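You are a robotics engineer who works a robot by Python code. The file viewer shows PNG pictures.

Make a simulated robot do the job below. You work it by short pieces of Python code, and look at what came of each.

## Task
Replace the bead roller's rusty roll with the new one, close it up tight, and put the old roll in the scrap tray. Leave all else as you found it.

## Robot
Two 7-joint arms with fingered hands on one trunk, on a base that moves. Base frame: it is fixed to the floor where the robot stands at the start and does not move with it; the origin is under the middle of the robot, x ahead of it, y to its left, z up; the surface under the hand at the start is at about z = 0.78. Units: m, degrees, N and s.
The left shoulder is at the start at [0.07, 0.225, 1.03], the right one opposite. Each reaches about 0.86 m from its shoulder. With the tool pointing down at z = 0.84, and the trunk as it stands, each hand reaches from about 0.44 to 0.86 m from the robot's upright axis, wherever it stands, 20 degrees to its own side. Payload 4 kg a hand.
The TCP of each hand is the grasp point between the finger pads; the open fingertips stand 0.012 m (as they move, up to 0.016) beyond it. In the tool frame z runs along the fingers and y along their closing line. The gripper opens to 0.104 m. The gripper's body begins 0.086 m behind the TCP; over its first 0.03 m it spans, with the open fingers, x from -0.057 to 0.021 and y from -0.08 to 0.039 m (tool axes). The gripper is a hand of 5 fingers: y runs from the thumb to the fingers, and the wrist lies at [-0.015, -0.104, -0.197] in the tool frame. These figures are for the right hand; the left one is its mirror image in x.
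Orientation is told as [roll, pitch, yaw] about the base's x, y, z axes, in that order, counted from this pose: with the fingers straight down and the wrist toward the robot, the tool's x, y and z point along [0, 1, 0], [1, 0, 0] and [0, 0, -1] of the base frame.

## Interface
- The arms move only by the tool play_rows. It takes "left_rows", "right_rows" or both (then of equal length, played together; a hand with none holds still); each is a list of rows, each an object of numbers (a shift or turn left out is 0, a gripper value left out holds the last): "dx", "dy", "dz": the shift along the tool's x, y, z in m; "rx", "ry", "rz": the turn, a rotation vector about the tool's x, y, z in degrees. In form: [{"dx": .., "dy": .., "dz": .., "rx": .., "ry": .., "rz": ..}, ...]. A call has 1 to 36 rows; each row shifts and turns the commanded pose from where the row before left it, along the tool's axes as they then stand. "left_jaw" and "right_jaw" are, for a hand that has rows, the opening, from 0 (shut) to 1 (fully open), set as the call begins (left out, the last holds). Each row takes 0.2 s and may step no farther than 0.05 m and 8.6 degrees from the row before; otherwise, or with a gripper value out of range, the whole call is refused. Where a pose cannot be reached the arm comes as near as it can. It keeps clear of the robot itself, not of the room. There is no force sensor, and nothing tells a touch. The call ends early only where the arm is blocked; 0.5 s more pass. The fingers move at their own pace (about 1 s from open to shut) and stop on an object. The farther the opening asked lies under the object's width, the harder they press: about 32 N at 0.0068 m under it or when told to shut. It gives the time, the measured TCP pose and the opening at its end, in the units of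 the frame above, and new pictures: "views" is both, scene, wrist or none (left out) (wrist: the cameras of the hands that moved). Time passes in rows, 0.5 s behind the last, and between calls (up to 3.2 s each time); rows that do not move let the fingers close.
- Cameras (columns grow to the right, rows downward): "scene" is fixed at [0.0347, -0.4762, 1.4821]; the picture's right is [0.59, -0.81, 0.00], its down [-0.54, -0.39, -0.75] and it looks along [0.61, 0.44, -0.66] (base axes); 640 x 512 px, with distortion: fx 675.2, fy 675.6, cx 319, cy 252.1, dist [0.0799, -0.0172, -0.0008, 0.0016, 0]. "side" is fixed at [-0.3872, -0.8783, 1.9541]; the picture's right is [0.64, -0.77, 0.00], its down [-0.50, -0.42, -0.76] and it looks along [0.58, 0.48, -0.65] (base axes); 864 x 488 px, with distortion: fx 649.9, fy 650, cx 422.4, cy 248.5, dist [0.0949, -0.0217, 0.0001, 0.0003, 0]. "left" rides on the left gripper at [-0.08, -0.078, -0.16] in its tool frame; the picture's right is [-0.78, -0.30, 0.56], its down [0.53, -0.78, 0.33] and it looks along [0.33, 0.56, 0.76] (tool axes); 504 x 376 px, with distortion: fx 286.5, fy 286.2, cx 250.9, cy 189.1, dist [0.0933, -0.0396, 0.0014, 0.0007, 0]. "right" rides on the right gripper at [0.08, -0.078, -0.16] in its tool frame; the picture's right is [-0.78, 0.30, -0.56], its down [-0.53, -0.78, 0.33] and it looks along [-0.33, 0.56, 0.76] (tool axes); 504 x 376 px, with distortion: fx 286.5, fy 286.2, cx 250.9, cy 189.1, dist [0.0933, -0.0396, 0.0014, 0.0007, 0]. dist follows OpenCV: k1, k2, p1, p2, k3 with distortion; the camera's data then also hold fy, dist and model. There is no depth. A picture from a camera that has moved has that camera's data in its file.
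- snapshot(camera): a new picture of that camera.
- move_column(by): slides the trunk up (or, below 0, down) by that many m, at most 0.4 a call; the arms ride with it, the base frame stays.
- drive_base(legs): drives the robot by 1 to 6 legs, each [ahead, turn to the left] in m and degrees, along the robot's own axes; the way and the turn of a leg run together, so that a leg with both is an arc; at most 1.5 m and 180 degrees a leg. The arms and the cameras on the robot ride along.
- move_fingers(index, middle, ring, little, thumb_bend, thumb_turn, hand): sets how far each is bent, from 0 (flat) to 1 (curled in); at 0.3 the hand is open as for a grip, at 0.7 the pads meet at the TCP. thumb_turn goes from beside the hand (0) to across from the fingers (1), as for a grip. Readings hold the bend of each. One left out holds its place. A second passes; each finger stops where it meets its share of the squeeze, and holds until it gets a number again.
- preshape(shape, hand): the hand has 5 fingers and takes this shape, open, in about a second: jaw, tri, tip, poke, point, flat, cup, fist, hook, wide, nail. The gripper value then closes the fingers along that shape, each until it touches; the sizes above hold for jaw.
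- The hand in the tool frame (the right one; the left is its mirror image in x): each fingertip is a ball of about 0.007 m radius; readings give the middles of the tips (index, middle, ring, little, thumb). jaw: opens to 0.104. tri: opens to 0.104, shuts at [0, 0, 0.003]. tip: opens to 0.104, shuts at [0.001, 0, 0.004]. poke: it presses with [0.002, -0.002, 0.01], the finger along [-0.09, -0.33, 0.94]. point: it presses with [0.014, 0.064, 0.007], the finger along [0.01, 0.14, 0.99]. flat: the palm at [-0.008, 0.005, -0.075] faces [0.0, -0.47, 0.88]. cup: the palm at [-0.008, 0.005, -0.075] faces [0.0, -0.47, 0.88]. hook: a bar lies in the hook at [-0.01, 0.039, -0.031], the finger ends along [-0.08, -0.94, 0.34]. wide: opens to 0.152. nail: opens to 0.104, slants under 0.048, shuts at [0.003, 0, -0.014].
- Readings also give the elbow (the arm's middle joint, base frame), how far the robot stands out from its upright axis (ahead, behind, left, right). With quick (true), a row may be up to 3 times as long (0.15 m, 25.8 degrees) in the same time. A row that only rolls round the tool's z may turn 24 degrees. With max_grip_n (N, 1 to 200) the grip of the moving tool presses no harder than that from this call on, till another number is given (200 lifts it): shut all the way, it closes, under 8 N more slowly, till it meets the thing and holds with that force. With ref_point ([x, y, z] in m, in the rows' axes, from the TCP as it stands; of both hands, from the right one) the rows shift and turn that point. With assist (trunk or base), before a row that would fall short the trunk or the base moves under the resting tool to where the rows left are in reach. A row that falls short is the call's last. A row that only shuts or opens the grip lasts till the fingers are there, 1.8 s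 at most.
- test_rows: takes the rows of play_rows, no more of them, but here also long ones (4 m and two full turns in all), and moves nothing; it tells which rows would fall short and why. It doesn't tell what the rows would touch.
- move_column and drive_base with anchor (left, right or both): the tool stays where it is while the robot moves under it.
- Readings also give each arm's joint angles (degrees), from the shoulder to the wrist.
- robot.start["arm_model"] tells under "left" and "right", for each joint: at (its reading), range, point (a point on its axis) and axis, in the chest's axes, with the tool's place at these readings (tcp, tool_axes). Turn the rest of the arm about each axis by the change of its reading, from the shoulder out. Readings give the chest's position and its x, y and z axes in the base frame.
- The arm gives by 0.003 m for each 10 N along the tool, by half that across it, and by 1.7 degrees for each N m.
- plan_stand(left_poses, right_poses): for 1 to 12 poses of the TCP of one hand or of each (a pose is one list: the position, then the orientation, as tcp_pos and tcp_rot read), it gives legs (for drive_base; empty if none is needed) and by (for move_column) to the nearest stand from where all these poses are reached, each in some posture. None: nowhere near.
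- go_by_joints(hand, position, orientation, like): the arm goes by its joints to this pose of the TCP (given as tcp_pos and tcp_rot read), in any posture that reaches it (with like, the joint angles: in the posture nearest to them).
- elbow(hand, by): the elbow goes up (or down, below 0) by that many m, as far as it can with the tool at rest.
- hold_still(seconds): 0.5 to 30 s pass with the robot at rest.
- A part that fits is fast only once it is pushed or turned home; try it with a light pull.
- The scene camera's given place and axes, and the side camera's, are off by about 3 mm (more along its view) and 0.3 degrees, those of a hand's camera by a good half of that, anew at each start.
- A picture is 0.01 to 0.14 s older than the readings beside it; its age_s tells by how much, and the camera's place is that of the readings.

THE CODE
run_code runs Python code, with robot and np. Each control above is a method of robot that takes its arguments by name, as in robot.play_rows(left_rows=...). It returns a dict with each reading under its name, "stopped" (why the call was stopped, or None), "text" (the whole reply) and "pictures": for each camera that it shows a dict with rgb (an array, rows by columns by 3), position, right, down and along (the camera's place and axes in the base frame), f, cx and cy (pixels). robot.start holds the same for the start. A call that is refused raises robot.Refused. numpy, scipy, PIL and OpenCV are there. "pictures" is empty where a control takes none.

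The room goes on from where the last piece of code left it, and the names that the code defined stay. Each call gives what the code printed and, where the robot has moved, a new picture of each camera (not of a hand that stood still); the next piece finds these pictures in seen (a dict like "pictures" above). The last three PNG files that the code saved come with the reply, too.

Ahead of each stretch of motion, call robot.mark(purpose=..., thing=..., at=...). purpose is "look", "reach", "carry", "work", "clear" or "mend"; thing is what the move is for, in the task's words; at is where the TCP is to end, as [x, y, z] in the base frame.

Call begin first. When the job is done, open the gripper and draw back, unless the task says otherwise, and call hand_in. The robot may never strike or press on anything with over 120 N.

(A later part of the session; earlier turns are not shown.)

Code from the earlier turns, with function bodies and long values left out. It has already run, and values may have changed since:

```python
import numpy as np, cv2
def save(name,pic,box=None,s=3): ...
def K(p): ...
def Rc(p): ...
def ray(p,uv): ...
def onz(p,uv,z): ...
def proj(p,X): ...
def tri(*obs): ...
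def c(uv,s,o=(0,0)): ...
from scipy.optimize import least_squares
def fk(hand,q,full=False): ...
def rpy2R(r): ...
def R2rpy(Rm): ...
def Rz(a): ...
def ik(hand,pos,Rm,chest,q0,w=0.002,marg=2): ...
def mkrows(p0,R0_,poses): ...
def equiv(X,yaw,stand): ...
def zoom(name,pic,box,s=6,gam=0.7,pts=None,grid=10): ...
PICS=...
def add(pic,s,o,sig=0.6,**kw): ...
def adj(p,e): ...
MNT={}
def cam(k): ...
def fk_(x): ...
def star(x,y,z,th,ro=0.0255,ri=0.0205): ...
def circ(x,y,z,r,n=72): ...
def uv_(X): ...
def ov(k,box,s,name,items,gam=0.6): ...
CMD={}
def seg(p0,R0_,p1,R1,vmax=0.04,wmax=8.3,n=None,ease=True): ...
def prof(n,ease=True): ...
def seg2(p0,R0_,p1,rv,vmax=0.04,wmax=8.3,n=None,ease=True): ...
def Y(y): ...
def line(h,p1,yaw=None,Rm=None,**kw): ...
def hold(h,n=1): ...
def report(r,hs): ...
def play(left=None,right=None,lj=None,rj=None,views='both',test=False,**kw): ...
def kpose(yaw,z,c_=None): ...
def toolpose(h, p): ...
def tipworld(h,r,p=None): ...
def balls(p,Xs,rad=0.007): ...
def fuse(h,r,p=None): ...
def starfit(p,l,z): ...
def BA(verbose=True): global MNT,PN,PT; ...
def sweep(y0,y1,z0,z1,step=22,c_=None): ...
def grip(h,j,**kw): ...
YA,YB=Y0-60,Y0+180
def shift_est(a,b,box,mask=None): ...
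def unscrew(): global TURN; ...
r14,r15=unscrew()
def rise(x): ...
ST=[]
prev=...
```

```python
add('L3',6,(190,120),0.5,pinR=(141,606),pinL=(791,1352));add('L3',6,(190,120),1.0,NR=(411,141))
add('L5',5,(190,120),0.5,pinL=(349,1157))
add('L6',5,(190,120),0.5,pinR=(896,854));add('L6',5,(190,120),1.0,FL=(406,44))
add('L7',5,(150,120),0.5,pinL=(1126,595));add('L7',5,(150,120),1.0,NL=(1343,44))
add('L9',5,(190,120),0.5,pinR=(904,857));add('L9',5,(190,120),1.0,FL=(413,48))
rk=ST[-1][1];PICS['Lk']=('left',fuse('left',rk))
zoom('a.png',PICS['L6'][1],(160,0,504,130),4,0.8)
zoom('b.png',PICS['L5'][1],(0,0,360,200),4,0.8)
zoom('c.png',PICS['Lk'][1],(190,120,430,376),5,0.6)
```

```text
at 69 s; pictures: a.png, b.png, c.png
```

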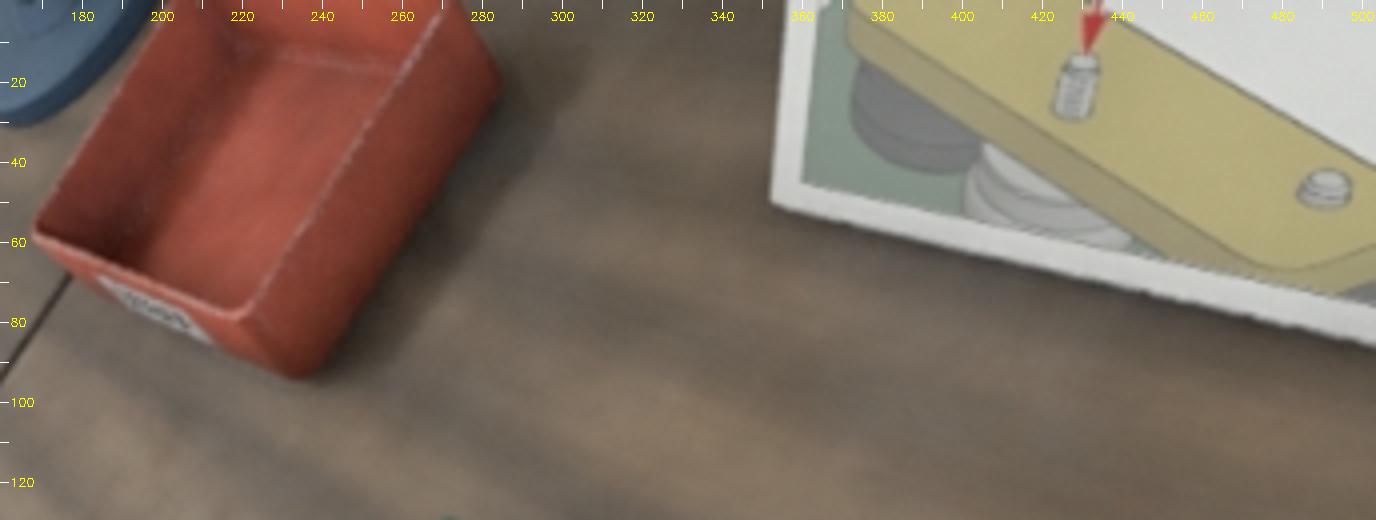

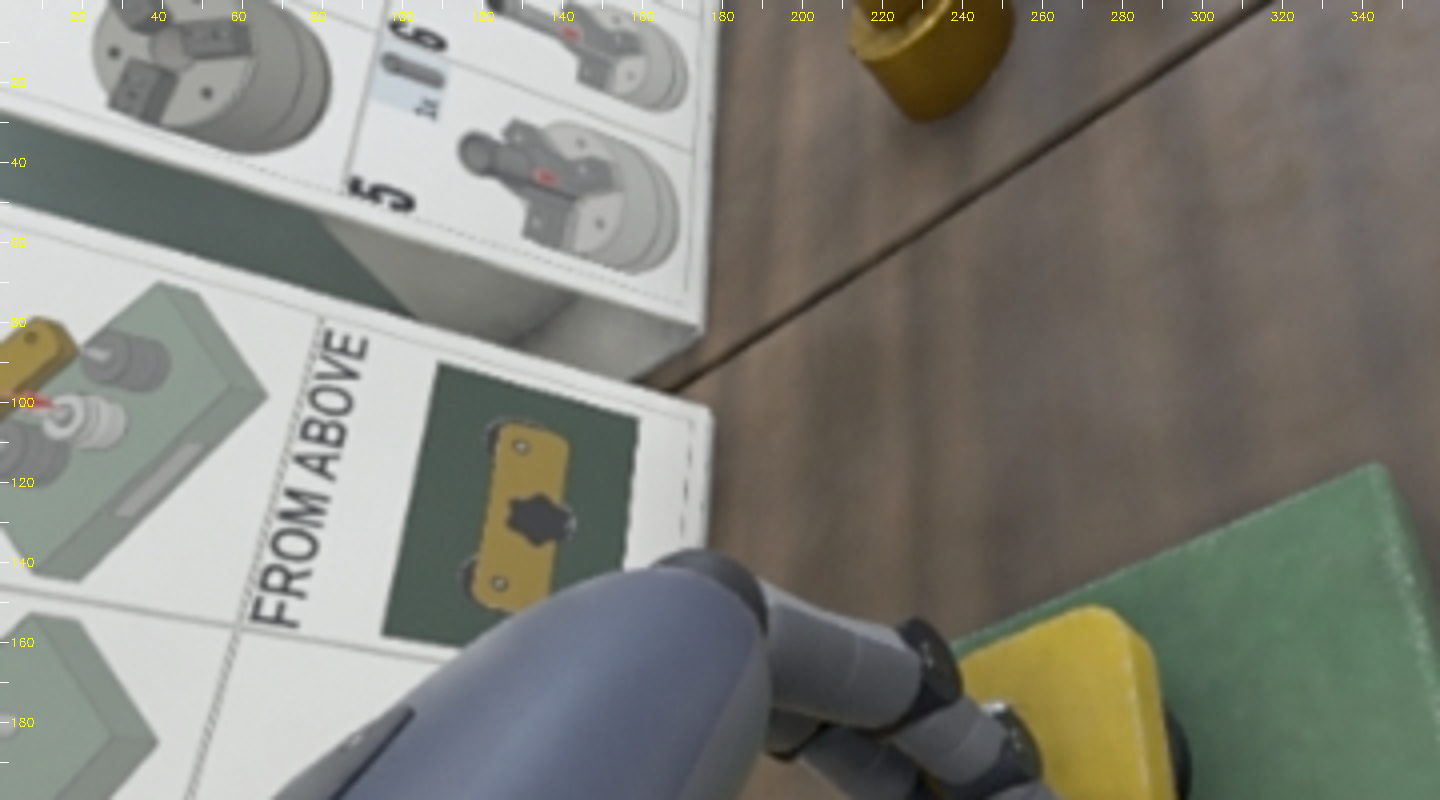

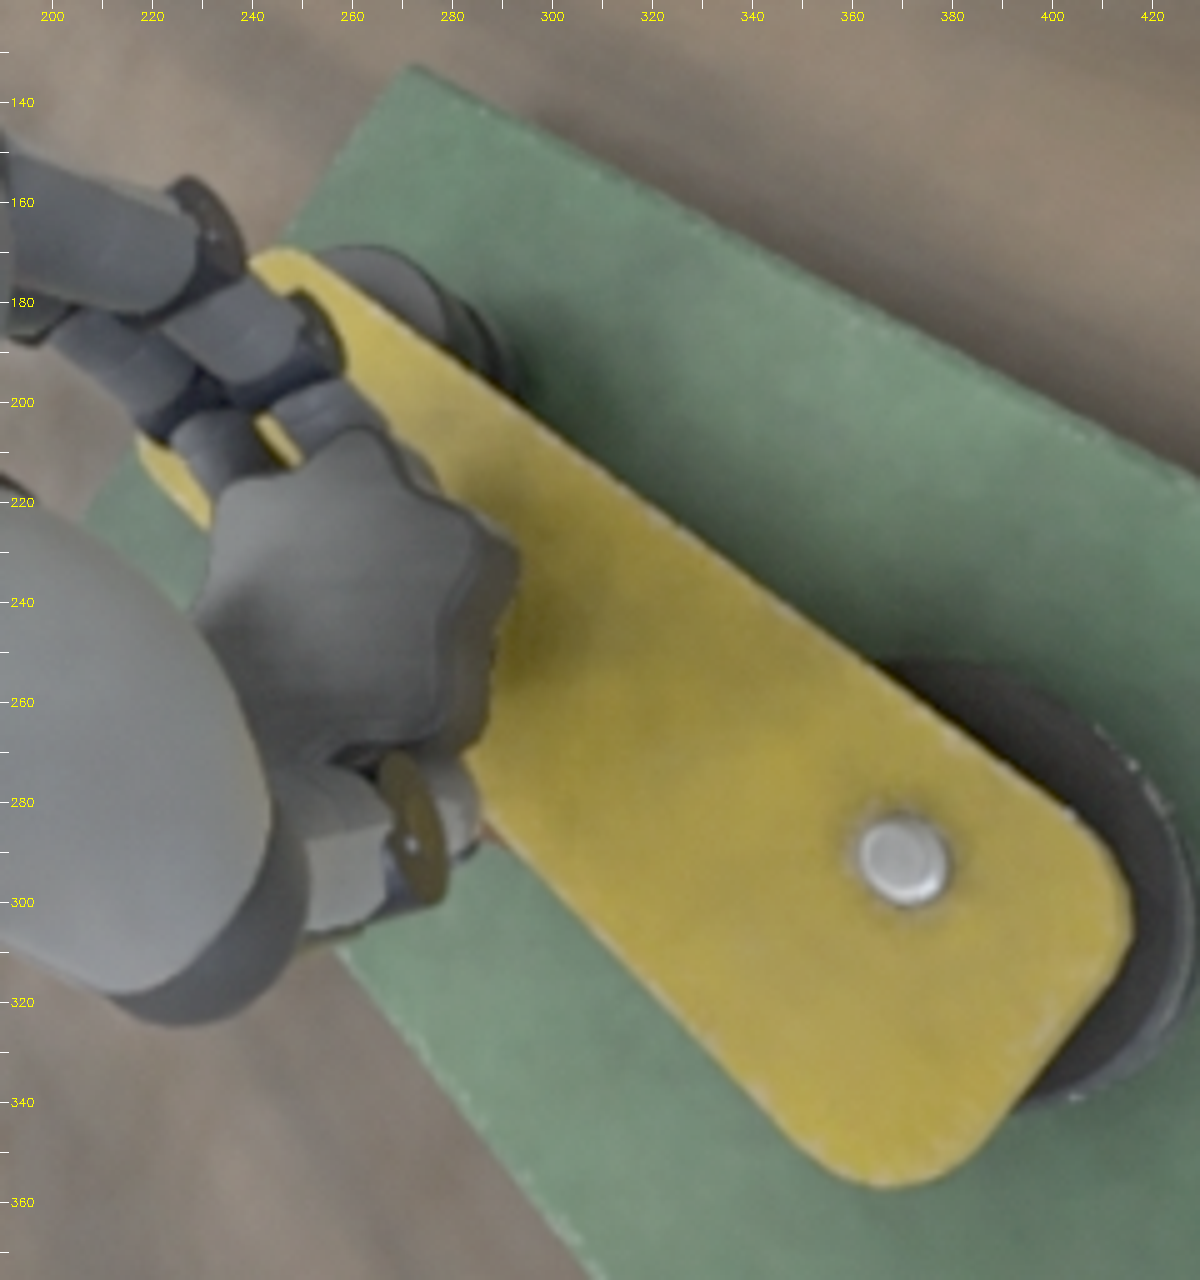

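```python
add('L6',4,(160,0),sBL=(769,204),sBLi=(802,183),h4b=(1325,188))
add('L5',4,(0,0),fa1=(381,635),fa3=(640,419),fa4=(438,362),fh1=(499,582),fh2=(521,447),g2=(239,630),sBR=(712,409))
add('L5',4,(0,0),1.0,NR=(1372,464))
add('Lk',5,(190,120),0.5,pinR=(901,856));add('Lk',5,(190,120),1.0,FL=(412,66))
BA()
for n in ['pinL','pinR','knob','FL','NL','FR','NR','sBL','sBR','gap','lab2']:print(n,PT[n])
O=(PT['pinL']+PT['pinR'])/2
uax=(PT['pinL']-PT['pinR']);uax[2]=0;uax/=np.linalg.norm(uax);vax=np.array([uax[1],-uax[0],0]);YAW=np.degrees(np.arctan2(vax[1],vax[0]));print('yaw',YAW,'O',O,'knob',uv_(PT['knob']))
def W(u,v,z): return np.array([O[0],O[1],0])+u*uax+v*vax+np.array([0,0,z])
for z in (0.850,0.852,0.854):
    f=lambda k,pp,s,o,i=1:[round(float(uv_(onz(cam(k),c(u,s,o),z))[i]),4) for u in pp]
    print(z,'far: L1',f('L1',[(300,915),(700,720),(1250,435)],6,(260,130)),'R0',f('R0',[(450,405),(850,842)],7,(0,0)),'L2',f('L2',[(200,710),(600,1170)],6,(210,140)),'L7 edge',f('L7',[(800,880),(1200,722)],5,(150,120)))
    print('   near: L1',f('L1',[(500,1310),(780,1190),(1400,942)],6,(260,130)),'L2',f('L2',[(400,447),(900,870)],6,(210,140)),'L7',f('L7',[(800,480),(1050,357)],5,(150,120)),'L6',f('L6',[(560,915),(700,1070)],5,(190,120)),'S',f('S',[(300,450),(750,930)],10,(230,240)))
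for z in (0.840,0.842,0.844): print(z,'bottom near S',f('S',[(300,515),(750,1008)],10,(230,240)),'R0',f('R0',[(100,620),(600,1140)],7,(0,0)),'L5',f('L5',[(530,440),(600,880),(640,1130)],5,(190,120)))
for z in (0.778,0.780,0.782,0.784): print(z,'base bottom near S',f('S',[(140,972),(480,1420)],5,(190,120)),'right',f('S',[(680,1470)],5,(190,120),0),'R1 right',f('R1',[(100,500)],5,(0,0),0))
print([uv_(PT[k]) for k in('NL','NR','FL','FR')])
zoom('a.png',PICS['S'][1],(190,240,380,440),7,0.6)
```

```text
cost 39.557559740469586
scene [ 2.29 -1.74  0.68  0.27  0.05  0.14]
left [-0.81 -0.33 -2.49 -0.11  0.07 -0.15]
right [-0.   -0.07 -2.92  0.07 -0.27  0.01]
side [ 0.  0.  0. -0. -0.  0.]
L0 [-0.06 -0.31 -0.34  0.02  0.01 -0.02]
L1 [ 0.7   0.07  0.27 -0.03  0.02 -0.02]
R0 [ 0.11 -0.07 -0.36  0.01  0.    0.01]
R1 [-0.56  0.13 -0.21 -0.   -0.03 -0.01]
L2 [ 0.46  0.87 -0.31 -0.04  0.   -0.02]
L3 [ 0.14 -0.09  0.03  0.   -0.   -0.01]
L5 [-0.53 -0.38  0.06  0.01 -0.02  0.02]
L6 [ 0.1  -0.04  0.1   0.01  0.01  0.02]
L7 [ 0.22  0.13 -0.12 -0.    0.01  0.  ]
L9 [-0.06  0.06 -0.03 -0.   -0.   -0.  ]
Lk [ 0.03  0.54 -0.37 -0.    0.01  0.01]
tips left [[-0.5, 0.4], [-1.5, -1.8]]
tips right [[-0.3, 1.7], [0.8, -1.1]]
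S rms 0.29 []
L0 rms 0.47 []
L1 rms 0.31 [('FL', array([ 0.2, -1.3]))]
R0 rms 0.35 []
R1 rms 0.2 []
L2 rms 0.65 []
L3 rms 0.37 []
L5 rms 0.28 []
L6 rms 0.27 []
L7 rms 0.1 []
L9 rms 0.33 []
Lk rms 0.85 [('FL', array([ 0.5, -1.6]))]
pinL [ 0.5528 -0.0319  0.8564]
pinR [ 0.5115 -0.153   0.855 ]
knob [ 0.5134 -0.0859  0.8821]
FL [0.6324 0.0037 0.8074]
NL [0.4952 0.0503 0.8076]
FR [ 0.5524 -0.2304  0.8072]
NR [ 0.4147 -0.1809  0.8084]
sBL [ 0.7425 -0.0459  0.7863]
sBR [ 0.5978 -0.4393  0.7823]
gap [1.0182 0.1866 0.7931]
lab2 [0.7026 0.1532 0.7914]
yaw -18.83677394408347 O [ 0.5322 -0.0924  0.8557] knob [ 0.0001 -0.0199  0.8821]
0.85 far: L1 [0.0182, 0.0166, 0.0172] R0 [0.0177, 0.018] L2 [0.0175, 0.0178] L7 edge [0.017, 0.0148]
   near: L1 [-0.0346, -0.0345, -0.0348] L2 [-0.0347, -0.0344] L7 [-0.0343, -0.035] L6 [-0.0358, -0.0362] S [-0.0314, -0.0307]
0.852 far: L1 [0.0177, 0.016, 0.0167] R0 [0.0166, 0.0168] L2 [0.0168, 0.0171] L7 edge [0.0173, 0.0152]
   near: L1 [-0.0347, -0.0346, -0.0349] L2 [-0.0349, -0.0347] L7 [-0.0334, -0.0341] L6 [-0.0352, -0.0356] S [-0.0324, -0.0317]
0.854 far: L1 [0.0172, 0.0155, 0.0162] R0 [0.0154, 0.0157] L2 [0.0161, 0.0164] L7 edge [0.0177, 0.0156]
   near: L1 [-0.0348, -0.0347, -0.035] L2 [-0.0351, -0.0349] L7 [-0.0325, -0.0332] L6 [-0.0346, -0.035] S [-0.0334, -0.0327]
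0.84 bottom near S [-0.0331, -0.0331] R0 [-0.0336, -0.0341] L5 [-0.0345, -0.0344, -0.0343]
0.842 bottom near S [-0.034, -0.0341] R0 [-0.0344, -0.0348] L5 [-0.0354, -0.0353, -0.0351]
0.844 bottom near S [-0.035, -0.0351] R0 [-0.0351, -0.0355] L5 [-0.0362, -0.0361, -0.036]
0.778 base bottom near S [-0.0763, -0.0816] right [-0.1213] R1 right [-0.1229]
0.78 base bottom near S [-0.0771, -0.0824] right [-0.1224] R1 right [-0.1237]
0.782 base bottom near S [-0.0778, -0.0831] right [-0.1236] R1 right [-0.1245]
0.784 base bottom near S [-0.0786, -0.0839] right [-0.1247] R1 right [-0.1252]
[array([ 0.1232, -0.0811,  0.8076]), array([-0.1217, -0.0826,  0.8084]), array([0.1234, 0.0639, 0.8074]), array([-0.1241,  0.0637,  0.8072])]
at 69 s; pictures: a.png
```

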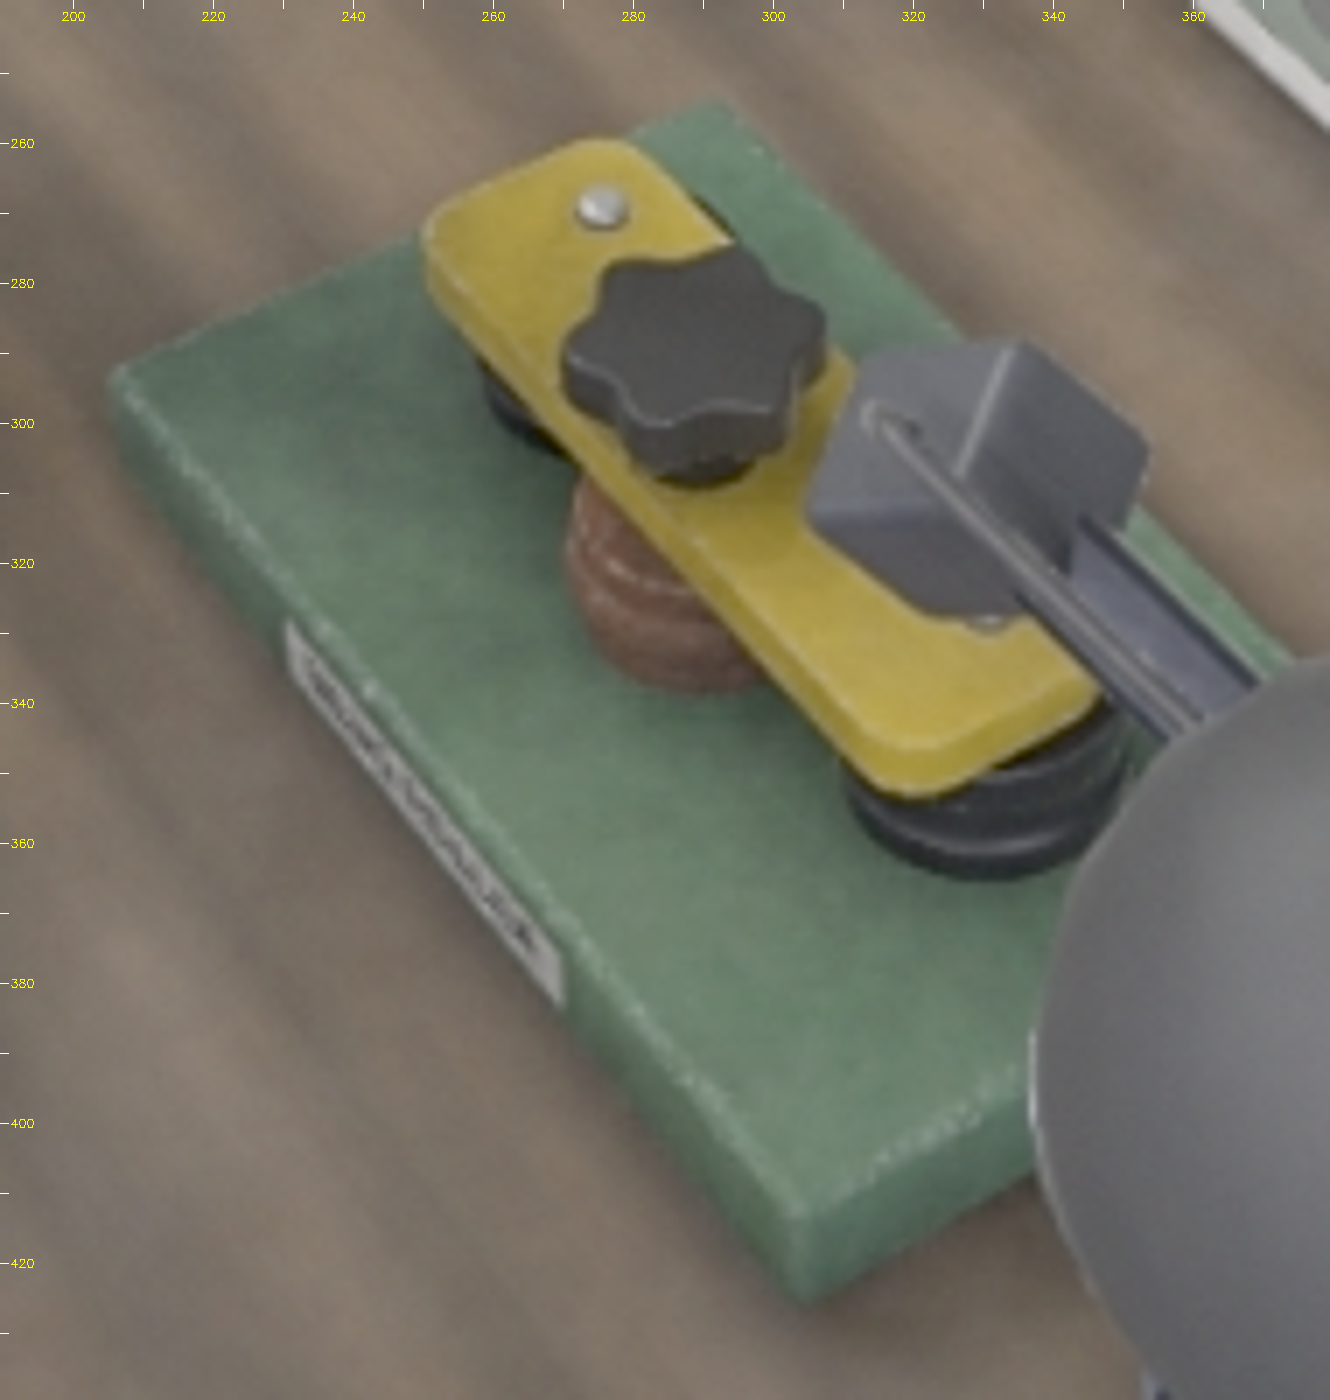

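```python
CMD['left'][0]=CMD['left'][0]+np.array([0,0.0005,-0.003])
def curve(pts,rad=0.04):
    pts=[np.array(p,float) for p in pts];out=[pts[0]]
    rad=np.broadcast_to(rad,(max(1,len(pts)-2),))
    for i in range(1,len(pts)-1):
        a,b,c_=pts[i-1],pts[i],pts[i+1];la,lc=np.linalg.norm(a-b),np.linalg.norm(c_-b)
        ra=min(rad[i-1],la*(0.75 if i==1 else 0.5));rc=min(rad[i-1]*1.5,lc*(0.75 if i==len(pts)-2 else 0.5))
        A=b+(a-b)/la*ra;C=b+(c_-b)/lc*rc
        out+=[(1-t)**2*A+2*t*(1-t)*b+t*t*C for t in np.linspace(0,1,15)]
    out.append(pts[-1]);out=np.array(out);s=np.r_[0,np.cumsum(np.linalg.norm(np.diff(out,axis=0),axis=1))]
    return (lambda t:np.array([np.interp(t*s[-1],s,out[:,k]) for k in range(3)])),s[-1]
def path(h,pts,y0=None,y1=None,rad=0.04,v=0.035,v0=0.010,v1=0.010,acc=0.012,win=(0.05,0.95),n=None,wmax=15):
    f,Ln=curve([CMD[h][0]]+list(pts),rad)
    if y0 is None:y0=y1=R2rpy(CMD[h][1])[2]
    m=n or 2
    while True:
        i=np.arange(m);w=np.minimum(np.minimum(v0+acc*i,v1+acc*i[::-1]),v);t=np.cumsum(w)/w.sum()
        tt=np.clip((t-win[0])/(win[1]-win[0]),0,1);yy=y0+(y1-y0)*tt
        if n or (w.sum()>=Ln and np.abs(np.diff(np.r_[y0,yy])).max()<=wmax):break
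        m+=1
    return [(f(a),Y(y)) for a,y in zip(t,yy)]
KP=W(0.188,-0.03,0.806)
c0=CMD['left'][0]
pl=path('left',[[c0[0],c0[1],0.922],[KP[0],KP[1],0.922],KP+[0,0,0.008]],YB,YB-120,rad=[0.022,0.045],v0=0.008,win=(0.05,0.85))
for p_,R_ in pl:print(uv_(p_).round(3),R2rpy(R_)[2].round())
PG=W(0.001,-0.009,0.852)
pr=hold('right',len(pl)-11)+path('right',[PG+[0,0,0.075]-0.03*uax,PG+[0,0,0.045]],-20.1,YAW,n=11)
play(left=pl,right=pr,test=True);print(KP,PG)
```

```text
[-0.    -0.019  0.893] 47.0
[ 0.002 -0.019  0.909] 43.0
[ 0.023 -0.02   0.921] 30.0
[ 0.052 -0.022  0.922] 16.0
[ 0.08  -0.024  0.922] 2.0
[ 0.108 -0.025  0.922] -12.0
[ 0.137 -0.027  0.922] -27.0
[ 0.164 -0.029  0.917] -41.0
[ 0.182 -0.03   0.895] -55.0
[ 0.187 -0.03   0.868] -69.0
[ 0.188 -0.03   0.84 ] -73.0
[ 0.188 -0.03   0.822] -73.0
[ 0.188 -0.03   0.814] -73.0
13 rows: every row is in reach
left fingertips at the last pose, as now bent (base frame): [[0.564, 0.067, 0.81], [0.581, 0.07, 0.81], [0.587, 0.105, 0.88], [0.599, 0.11, 0.885], [0.557, 0.119, 0.811]]
right fingertips at the last pose, as now bent (base frame): [[0.58, -0.102, 0.894], [0.576, -0.118, 0.893], [0.57, -0.134, 0.897], [0.563, -0.148, 0.916], [0.468, -0.069, 0.895]]
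[0.5645 0.0952 0.806 ] [ 0.524  -0.0886  0.852 ]
at 69 s; pictures: scene, side
```

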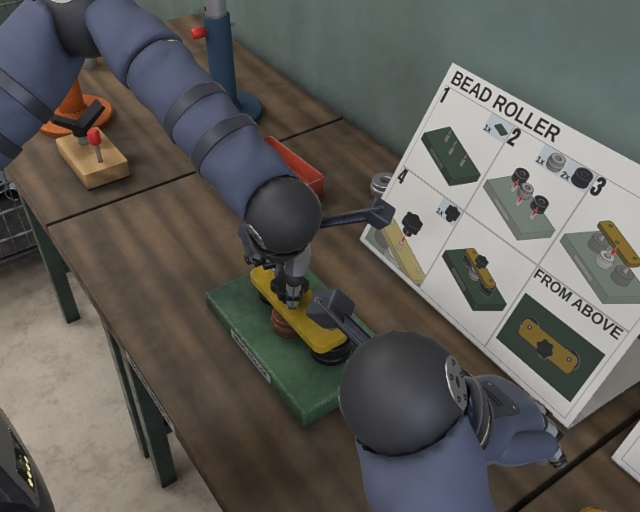

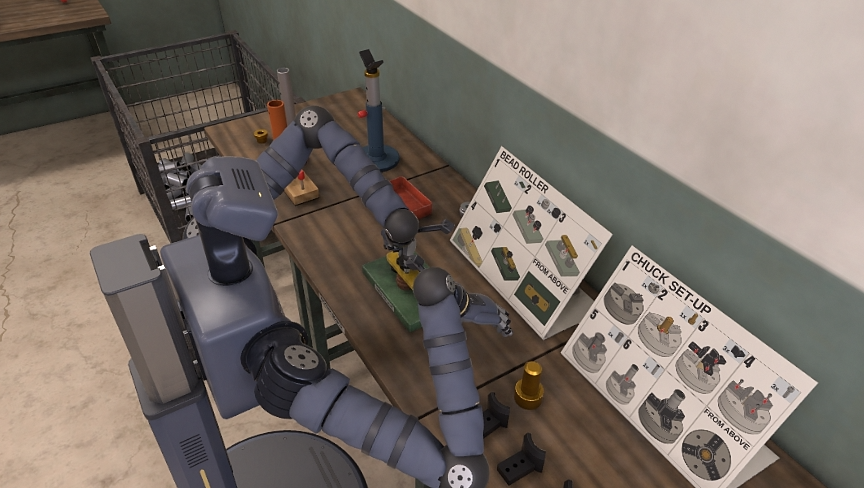

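```python
robot.mark(purpose="carry",thing="bead roller's knob, to the bench",at=KP.round(3).tolist())
c0=CMD['left'][0].copy()
r=play(left=[(c0+[0,0,d],Y(YB)) for d in (0.004,0.010,0.016)]);rl=r
zoom('a.png',r['pictures']['scene'],(240,240,360,360),8,0.6)
```

```text
t 70.0 left pos [0.5145, -0.0857, 0.9015] rot [0.1, -0.1, 46.7] err(mm) [ 0.3  0.6 -1.1] deg [ 0.1  0.  -0. ]  cam-err(mm) [ 0.9 -0.4  0.7] open 0.0333 stopped None
at 70 s; pictures: scene, left, side, a.png
```

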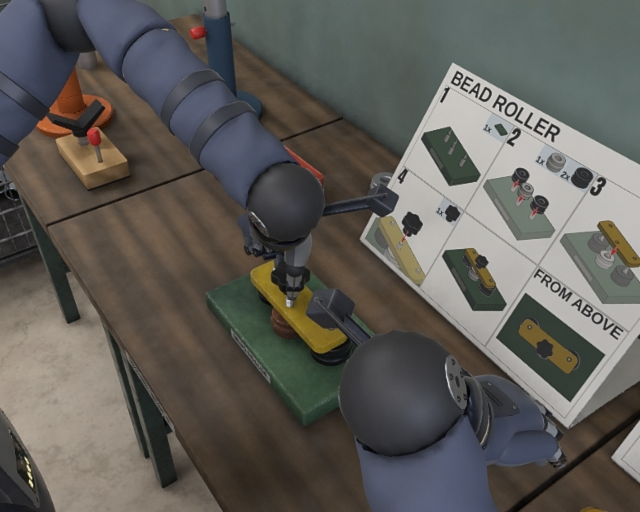

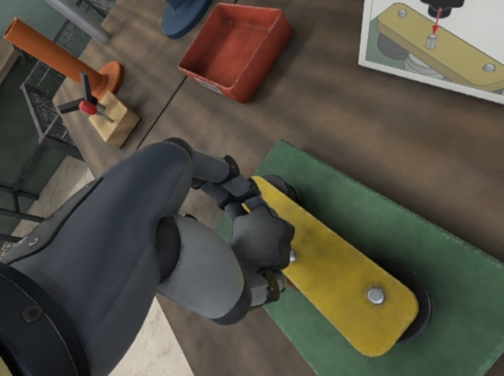

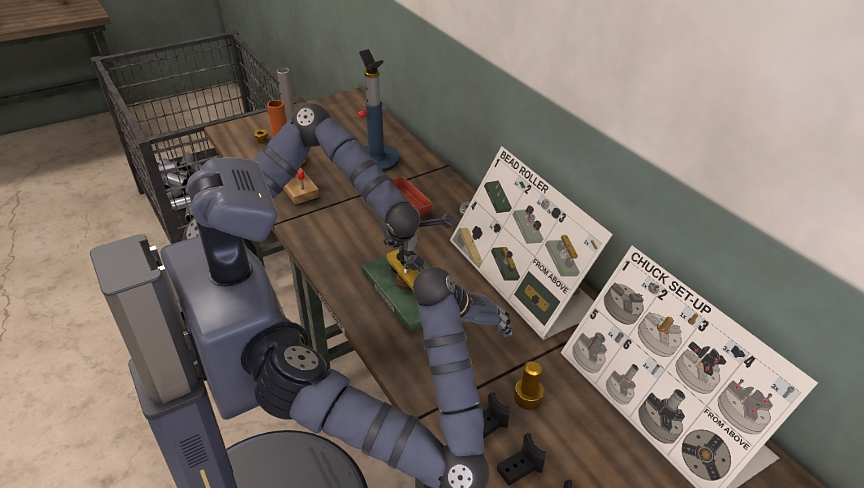

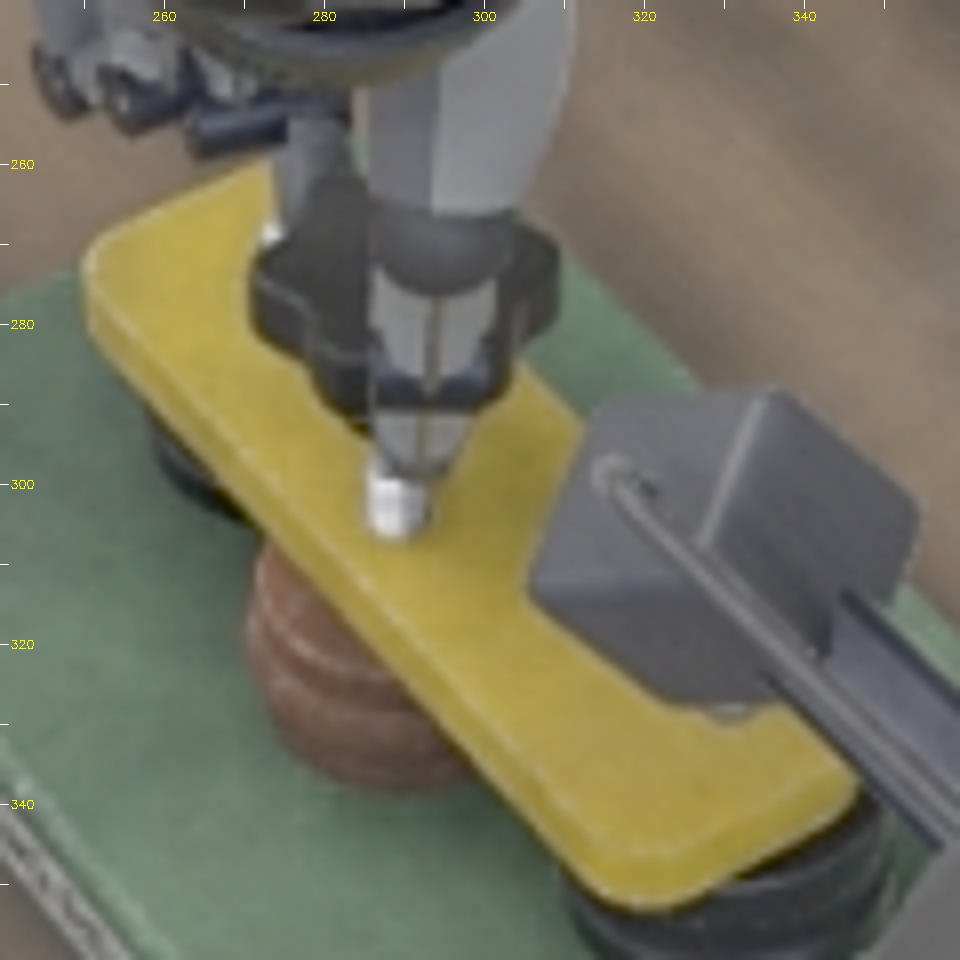

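```python
c0=CMD['left'][0]
pl=path('left',[[c0[0],c0[1],0.918],[KP[0],KP[1],0.918],KP+[0,0,0.006]],YB,YB-120,rad=[0.012,0.045],v0=0.012,v1=0.008,win=(0.0,0.85))
r=play(left=pl);rs=r;PICS['Ls']=('left',fuse('left',r))
zoom('a.png',r['pictures']['scene'],(190,170,360,360),7,0.6)
zoom('b.png',r['pictures']['left'],(150,0,504,376),4,0.6)
```

```text
Traceback (most recent call last):
  File "code32", line 4, in <module>
    r=play(left=pl);rs=r;PICS['Ls']=('left',fuse('left',r))
  File "code13", line 46, in play
    r=robot.play_rows(views=views,**a,**kw)
Refused: row 2 steps farther than a row can; nothing moved
at 70 s; pictures: scene, side
```

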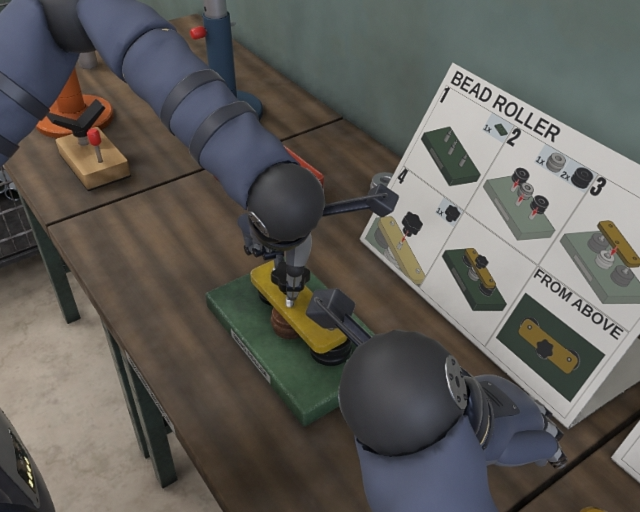

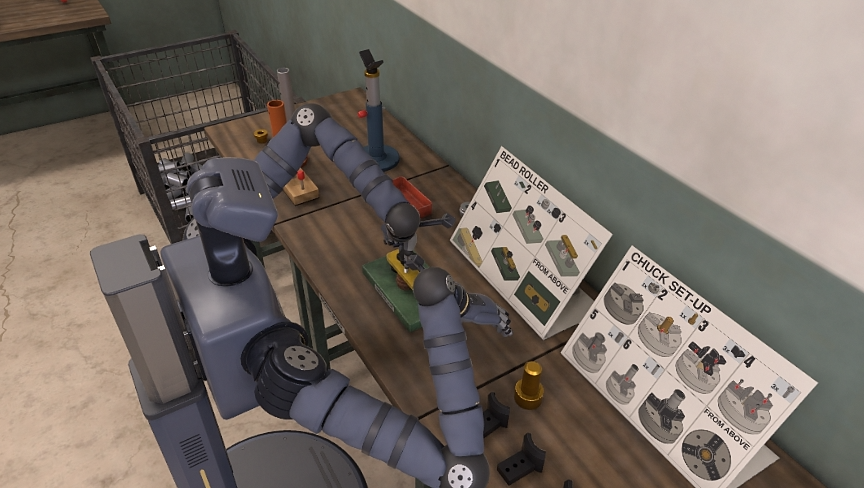

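```python
pl=path('left',[[c0[0],c0[1],0.918],[KP[0],KP[1],0.918],KP+[0,0,0.006]],YB,YB-120,rad=[0.012,0.045],v0=0.016,v1=0.012,win=(0.0,0.95),wmax=8.5)
print(len(pl))
r=play(left=pl);rs=r;PICS['Ls']=('left',fuse('left',r))
zoom('a.png',r['pictures']['scene'],(190,170,360,360),7,0.6)
zoom('b.png',r['pictures']['left'],(150,0,504,376),4,0.6)
```

```text
17
t 73.8 left pos [0.5651, 0.0977, 0.8108] rot [-0.2, -0.3, -73.1] err(mm) [ 0.6  2.5 -1.2] deg [-0.3  0.1  0.2]  cam-err(mm) [-1.2  0.3  0.4] open 0.0336 stopped None
at 74 s; pictures: scene, left, side, a.png, b.png
```

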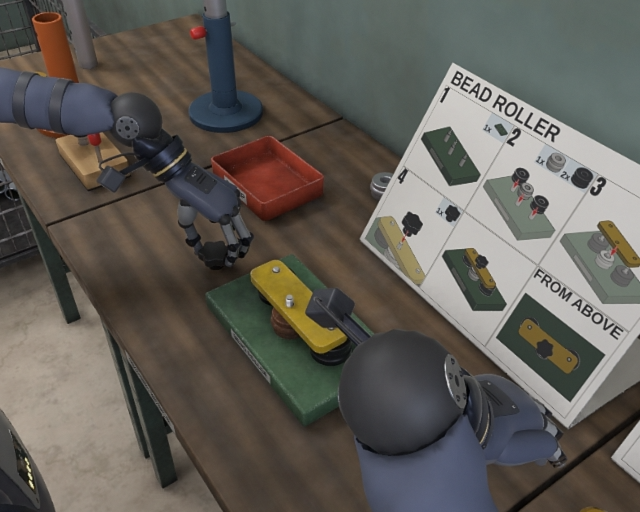

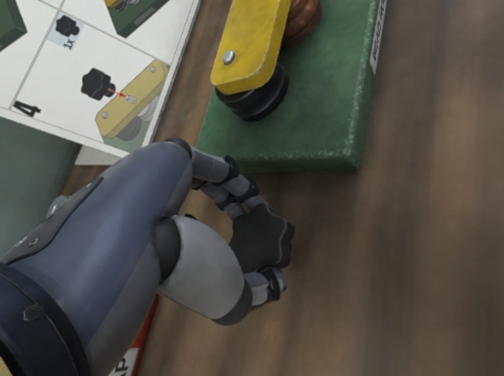

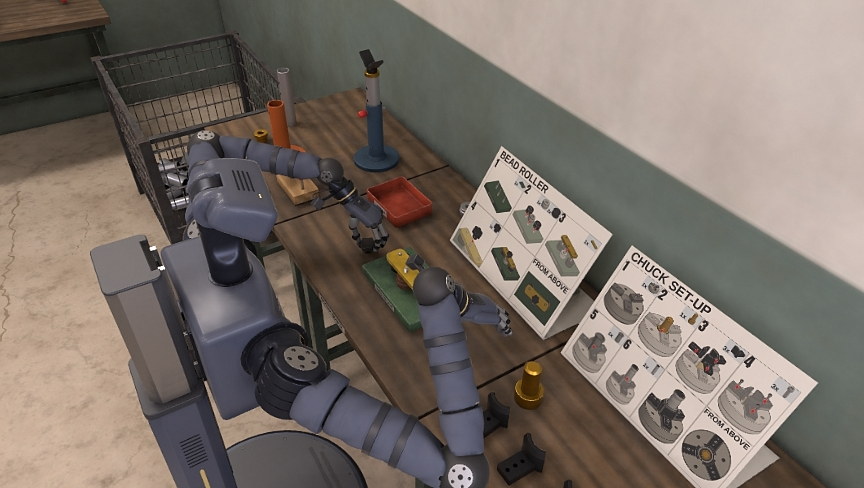

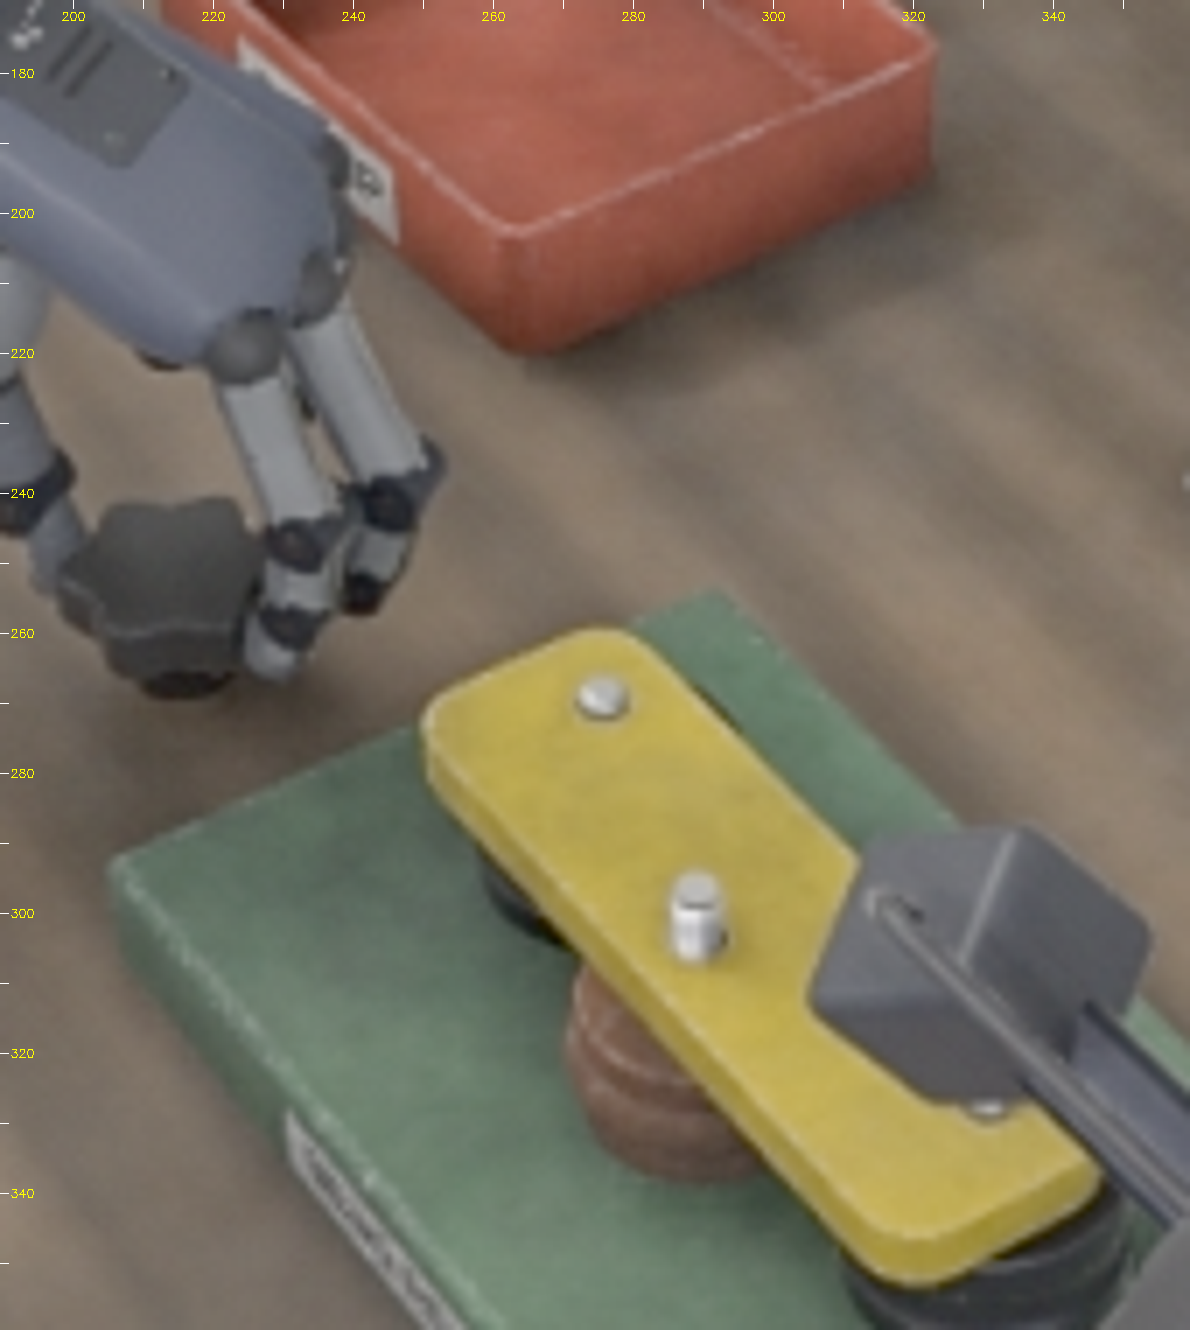

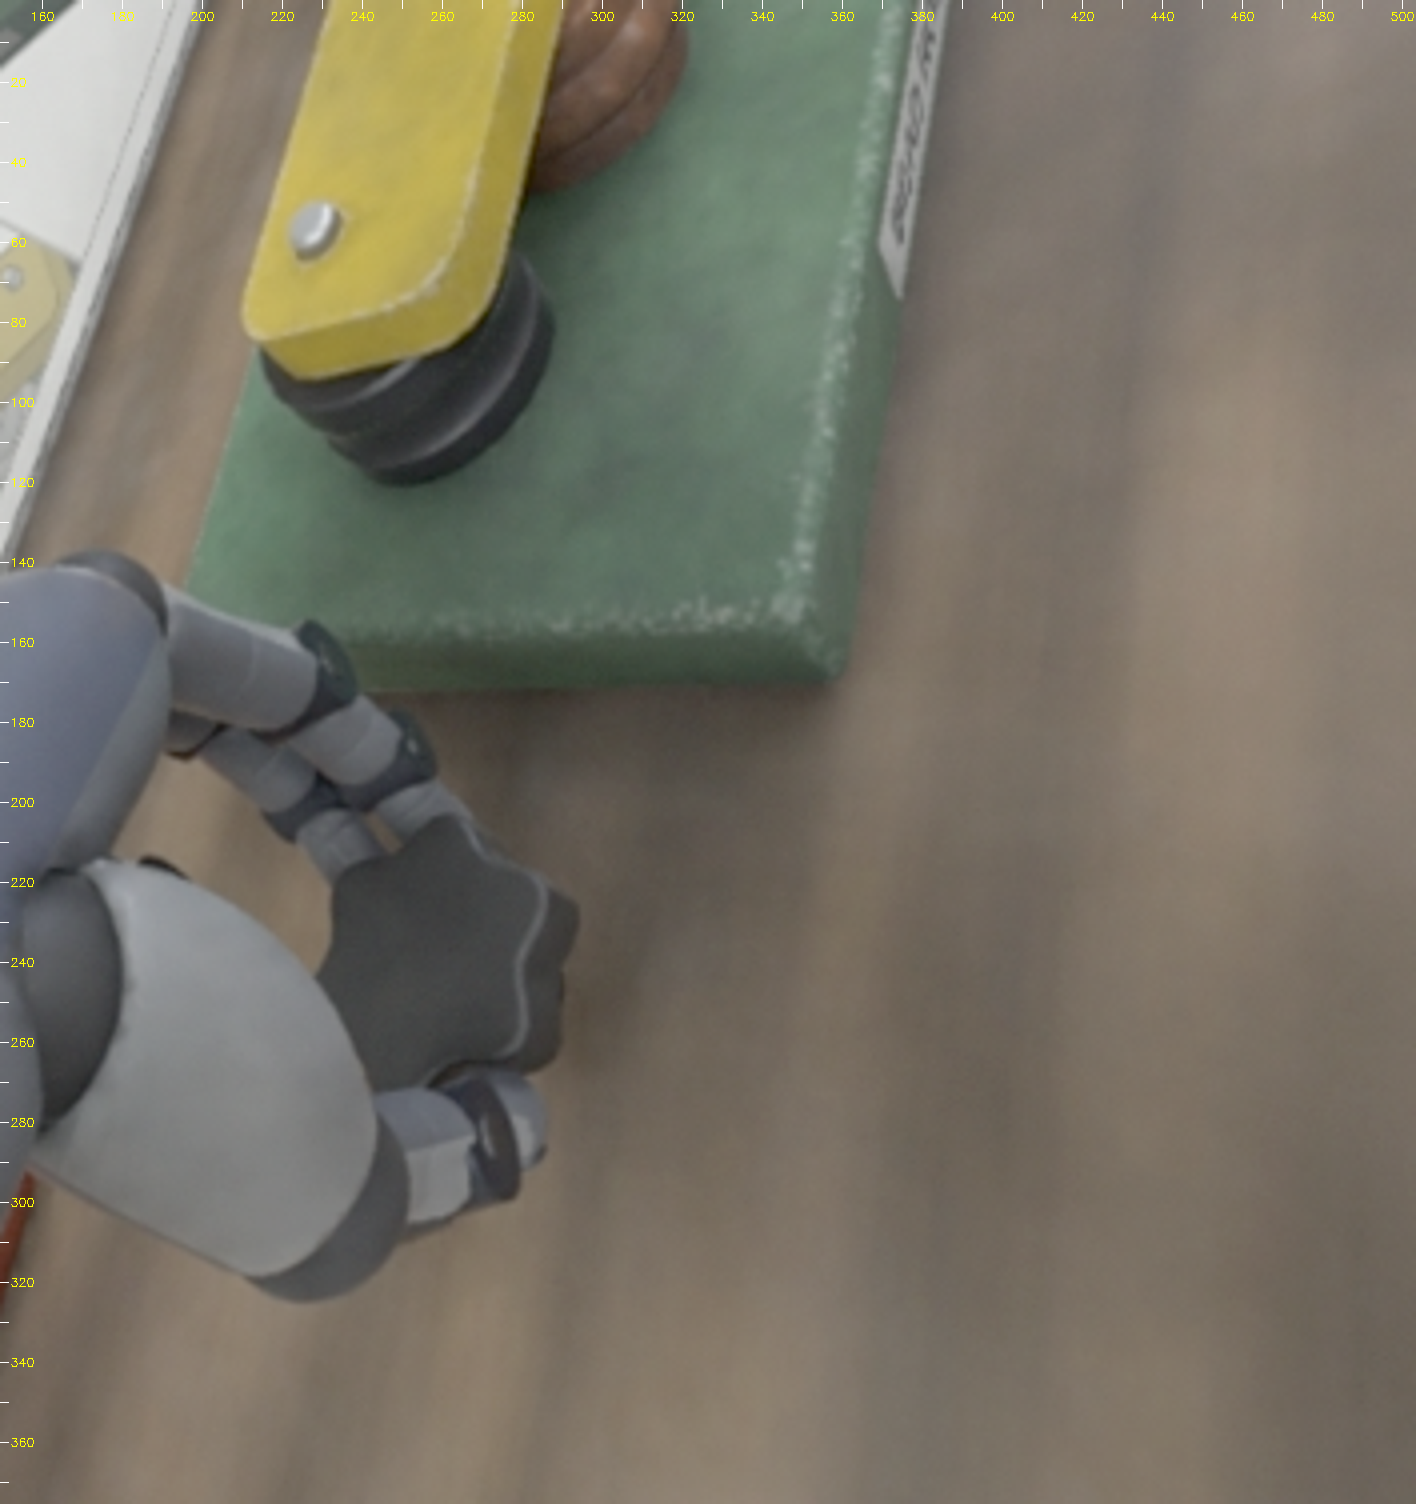

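```python
add('Ls',4,(150,0),0.5,pinL=(311,227))
def fitknob(views,x0):
    def f(x):
        res=[]
        for p,pts in views:
            X=star(x[0],x[1],x[2],x[3],0.0238,0.0195);a=np.radians(np.arange(0,360,0.5));rr=0.02165+0.00215*np.cos(6*(a-np.radians(x[3])))
            uv=proj(p,np.c_[x[0]+rr*np.cos(a),x[1]+rr*np.sin(a),np.full(len(a),x[2])])
            for q in pts:
                d=np.linalg.norm(uv-q,axis=1);i=d.argmin();t=uv[(i+1)%len(a)]-uv[i-1];t/=np.linalg.norm(t);res.append(np.cross(t,q-uv[i]))
        return np.array(res)
    s=least_squares(f,x0,x_scale=[1e-3,1e-3,1e-3,2],diff_step=None);return s.x,s.fun.round(1)
SS=adj(rs['pictures']['scene'],MNT['scene'])
vS=[c(u,7,(190,170)) for u in [(64,573),(100,605),(112,630),(165,628),(215,630),(238,590),(125,504),(170,506),(225,499),(98,540)]]
vL=[c(u,4,(150,0)) for u in [(450,816),(485,858),(541,895),(521,965),(520,1035),(470,1060),(345,872),(395,852),(332,930)]]
x,e=fitknob([(SS,vS),(cam('Ls'),vL)],[0.565,0.096,0.818,16.7]);print(x,e, 'tcp',CMD['left'][0])
print('hub bottom from scene',[ (z,np.linalg.norm((onz(SS,c((185,698),7,(190,170)),z)-x[:3])[:2]).round(4)) for z in (0.786,0.788,0.790,0.792)])
print('orig hub',[ (z,np.linalg.norm((onz(cam('S'),c((600,700),10,(230,240)),z)-PT['knob'])[:2]).round(4)) for z in (0.850,0.852,0.854)])
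for z in (0.779,0.781,0.783,0.785): print(z,[uv_(onz(cam('Ls'),c(u,4,(150,0)),z))[0].round(4) for u in [(500,690),(750,683)]],[uv_(onz(cam('Ls'),c(u,4,(150,0)),z))[1].round(4) for u in [(866,560),(893,370)]])
print('top edge',[uv_(onz(cam('Ls'),c(u,4,(150,0)),0.8075))[0].round(4) for u in [(500,630),(720,615)]],[uv_(onz(cam('Ls'),c(u,4,(150,0)),0.8075))[1].round(4) for u in [(810,530),(833,380)]], 'pinL resid',proj(cam('Ls'),PT['pinL'])-c((311,227),4,(150,0)))
print('stud top',[(z,uv_(onz(SS,c((697,888),7,(190,170)),z))) for z in (0.864,0.866,0.868)])
```

```text
[ 0.5633  0.096   0.817  13.1504] [-0.4 -0.4 -0.1  0.1  0.3 -2.   0.1  0.1 -0.2 -0.3  0.1 -0.4 -0.1 -0.3
 -0.2 -0.8 -0.5 -0.3 -0.5] tcp [0.5645 0.0952 0.812 ]
hub bottom from scene [(0.786, np.float64(0.0084)), (0.788, np.float64(0.0105)), (0.79, np.float64(0.0127)), (0.792, np.float64(0.0149))]
orig hub [(0.85, np.float64(0.0074)), (0.852, np.float64(0.0094)), (0.854, np.float64(0.0113))]
0.779 [np.float64(0.1253), np.float64(0.1247)] [np.float64(-0.0824), np.float64(-0.0823)]
0.781 [np.float64(0.1262), np.float64(0.1255)] [np.float64(-0.083), np.float64(-0.0829)]
0.783 [np.float64(0.127), np.float64(0.1264)] [np.float64(-0.0837), np.float64(-0.0835)]
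0.785 [np.float64(0.1278), np.float64(0.1272)] [np.float64(-0.0843), np.float64(-0.0841)]
top edge [np.float64(0.1251), np.float64(0.1245)] [np.float64(-0.0819), np.float64(-0.0818)] pinL resid [[-0.5843 -3.5138]]
stud top [(0.864, array([ 0.0023, -0.0187,  0.864 ])), (0.866, array([ 0.0006, -0.0198,  0.866 ])), (0.868, array([-0.0011, -0.0208,  0.868 ]))]
at 74 s; pictures: none, as the robot has not moved
```

```python
c0=CMD['left'][0].copy()
r=play(left=[(c0-[0,0,d],CMD['left'][1]) for d in (0.004,0.007,0.0085)]);rs2=r
print(shift_est(rs['pictures']['scene'],r['pictures']['scene'],(203,238,226,272))[:2], proj(SS,[0.5633,0.096,0.81-0.0085])-proj(SS,[0.5633,0.096,0.81]))
print(shift_est(rs['pictures']['left'],r['pictures']['left'],(270,205,300,262))[:2])
zoom('a.png',r['pictures']['scene'],(180,220,260,290),10,0.6)
```

```text
t 74.7 left pos [0.5663, 0.0964, 0.8029] rot [0.2, 0.0, -73.5] err(mm) [ 1.8  1.2 -0.6] deg [ 0.1 -0.2 -0.2]  cam-err(mm) [1.3 0.8 1.4] open 0.0337 stopped None
[1.4162 3.4362] [[0.5805 4.2158]]
[-0.0996 -0.0176]
at 75 s; pictures: scene, left, side, a.png
```

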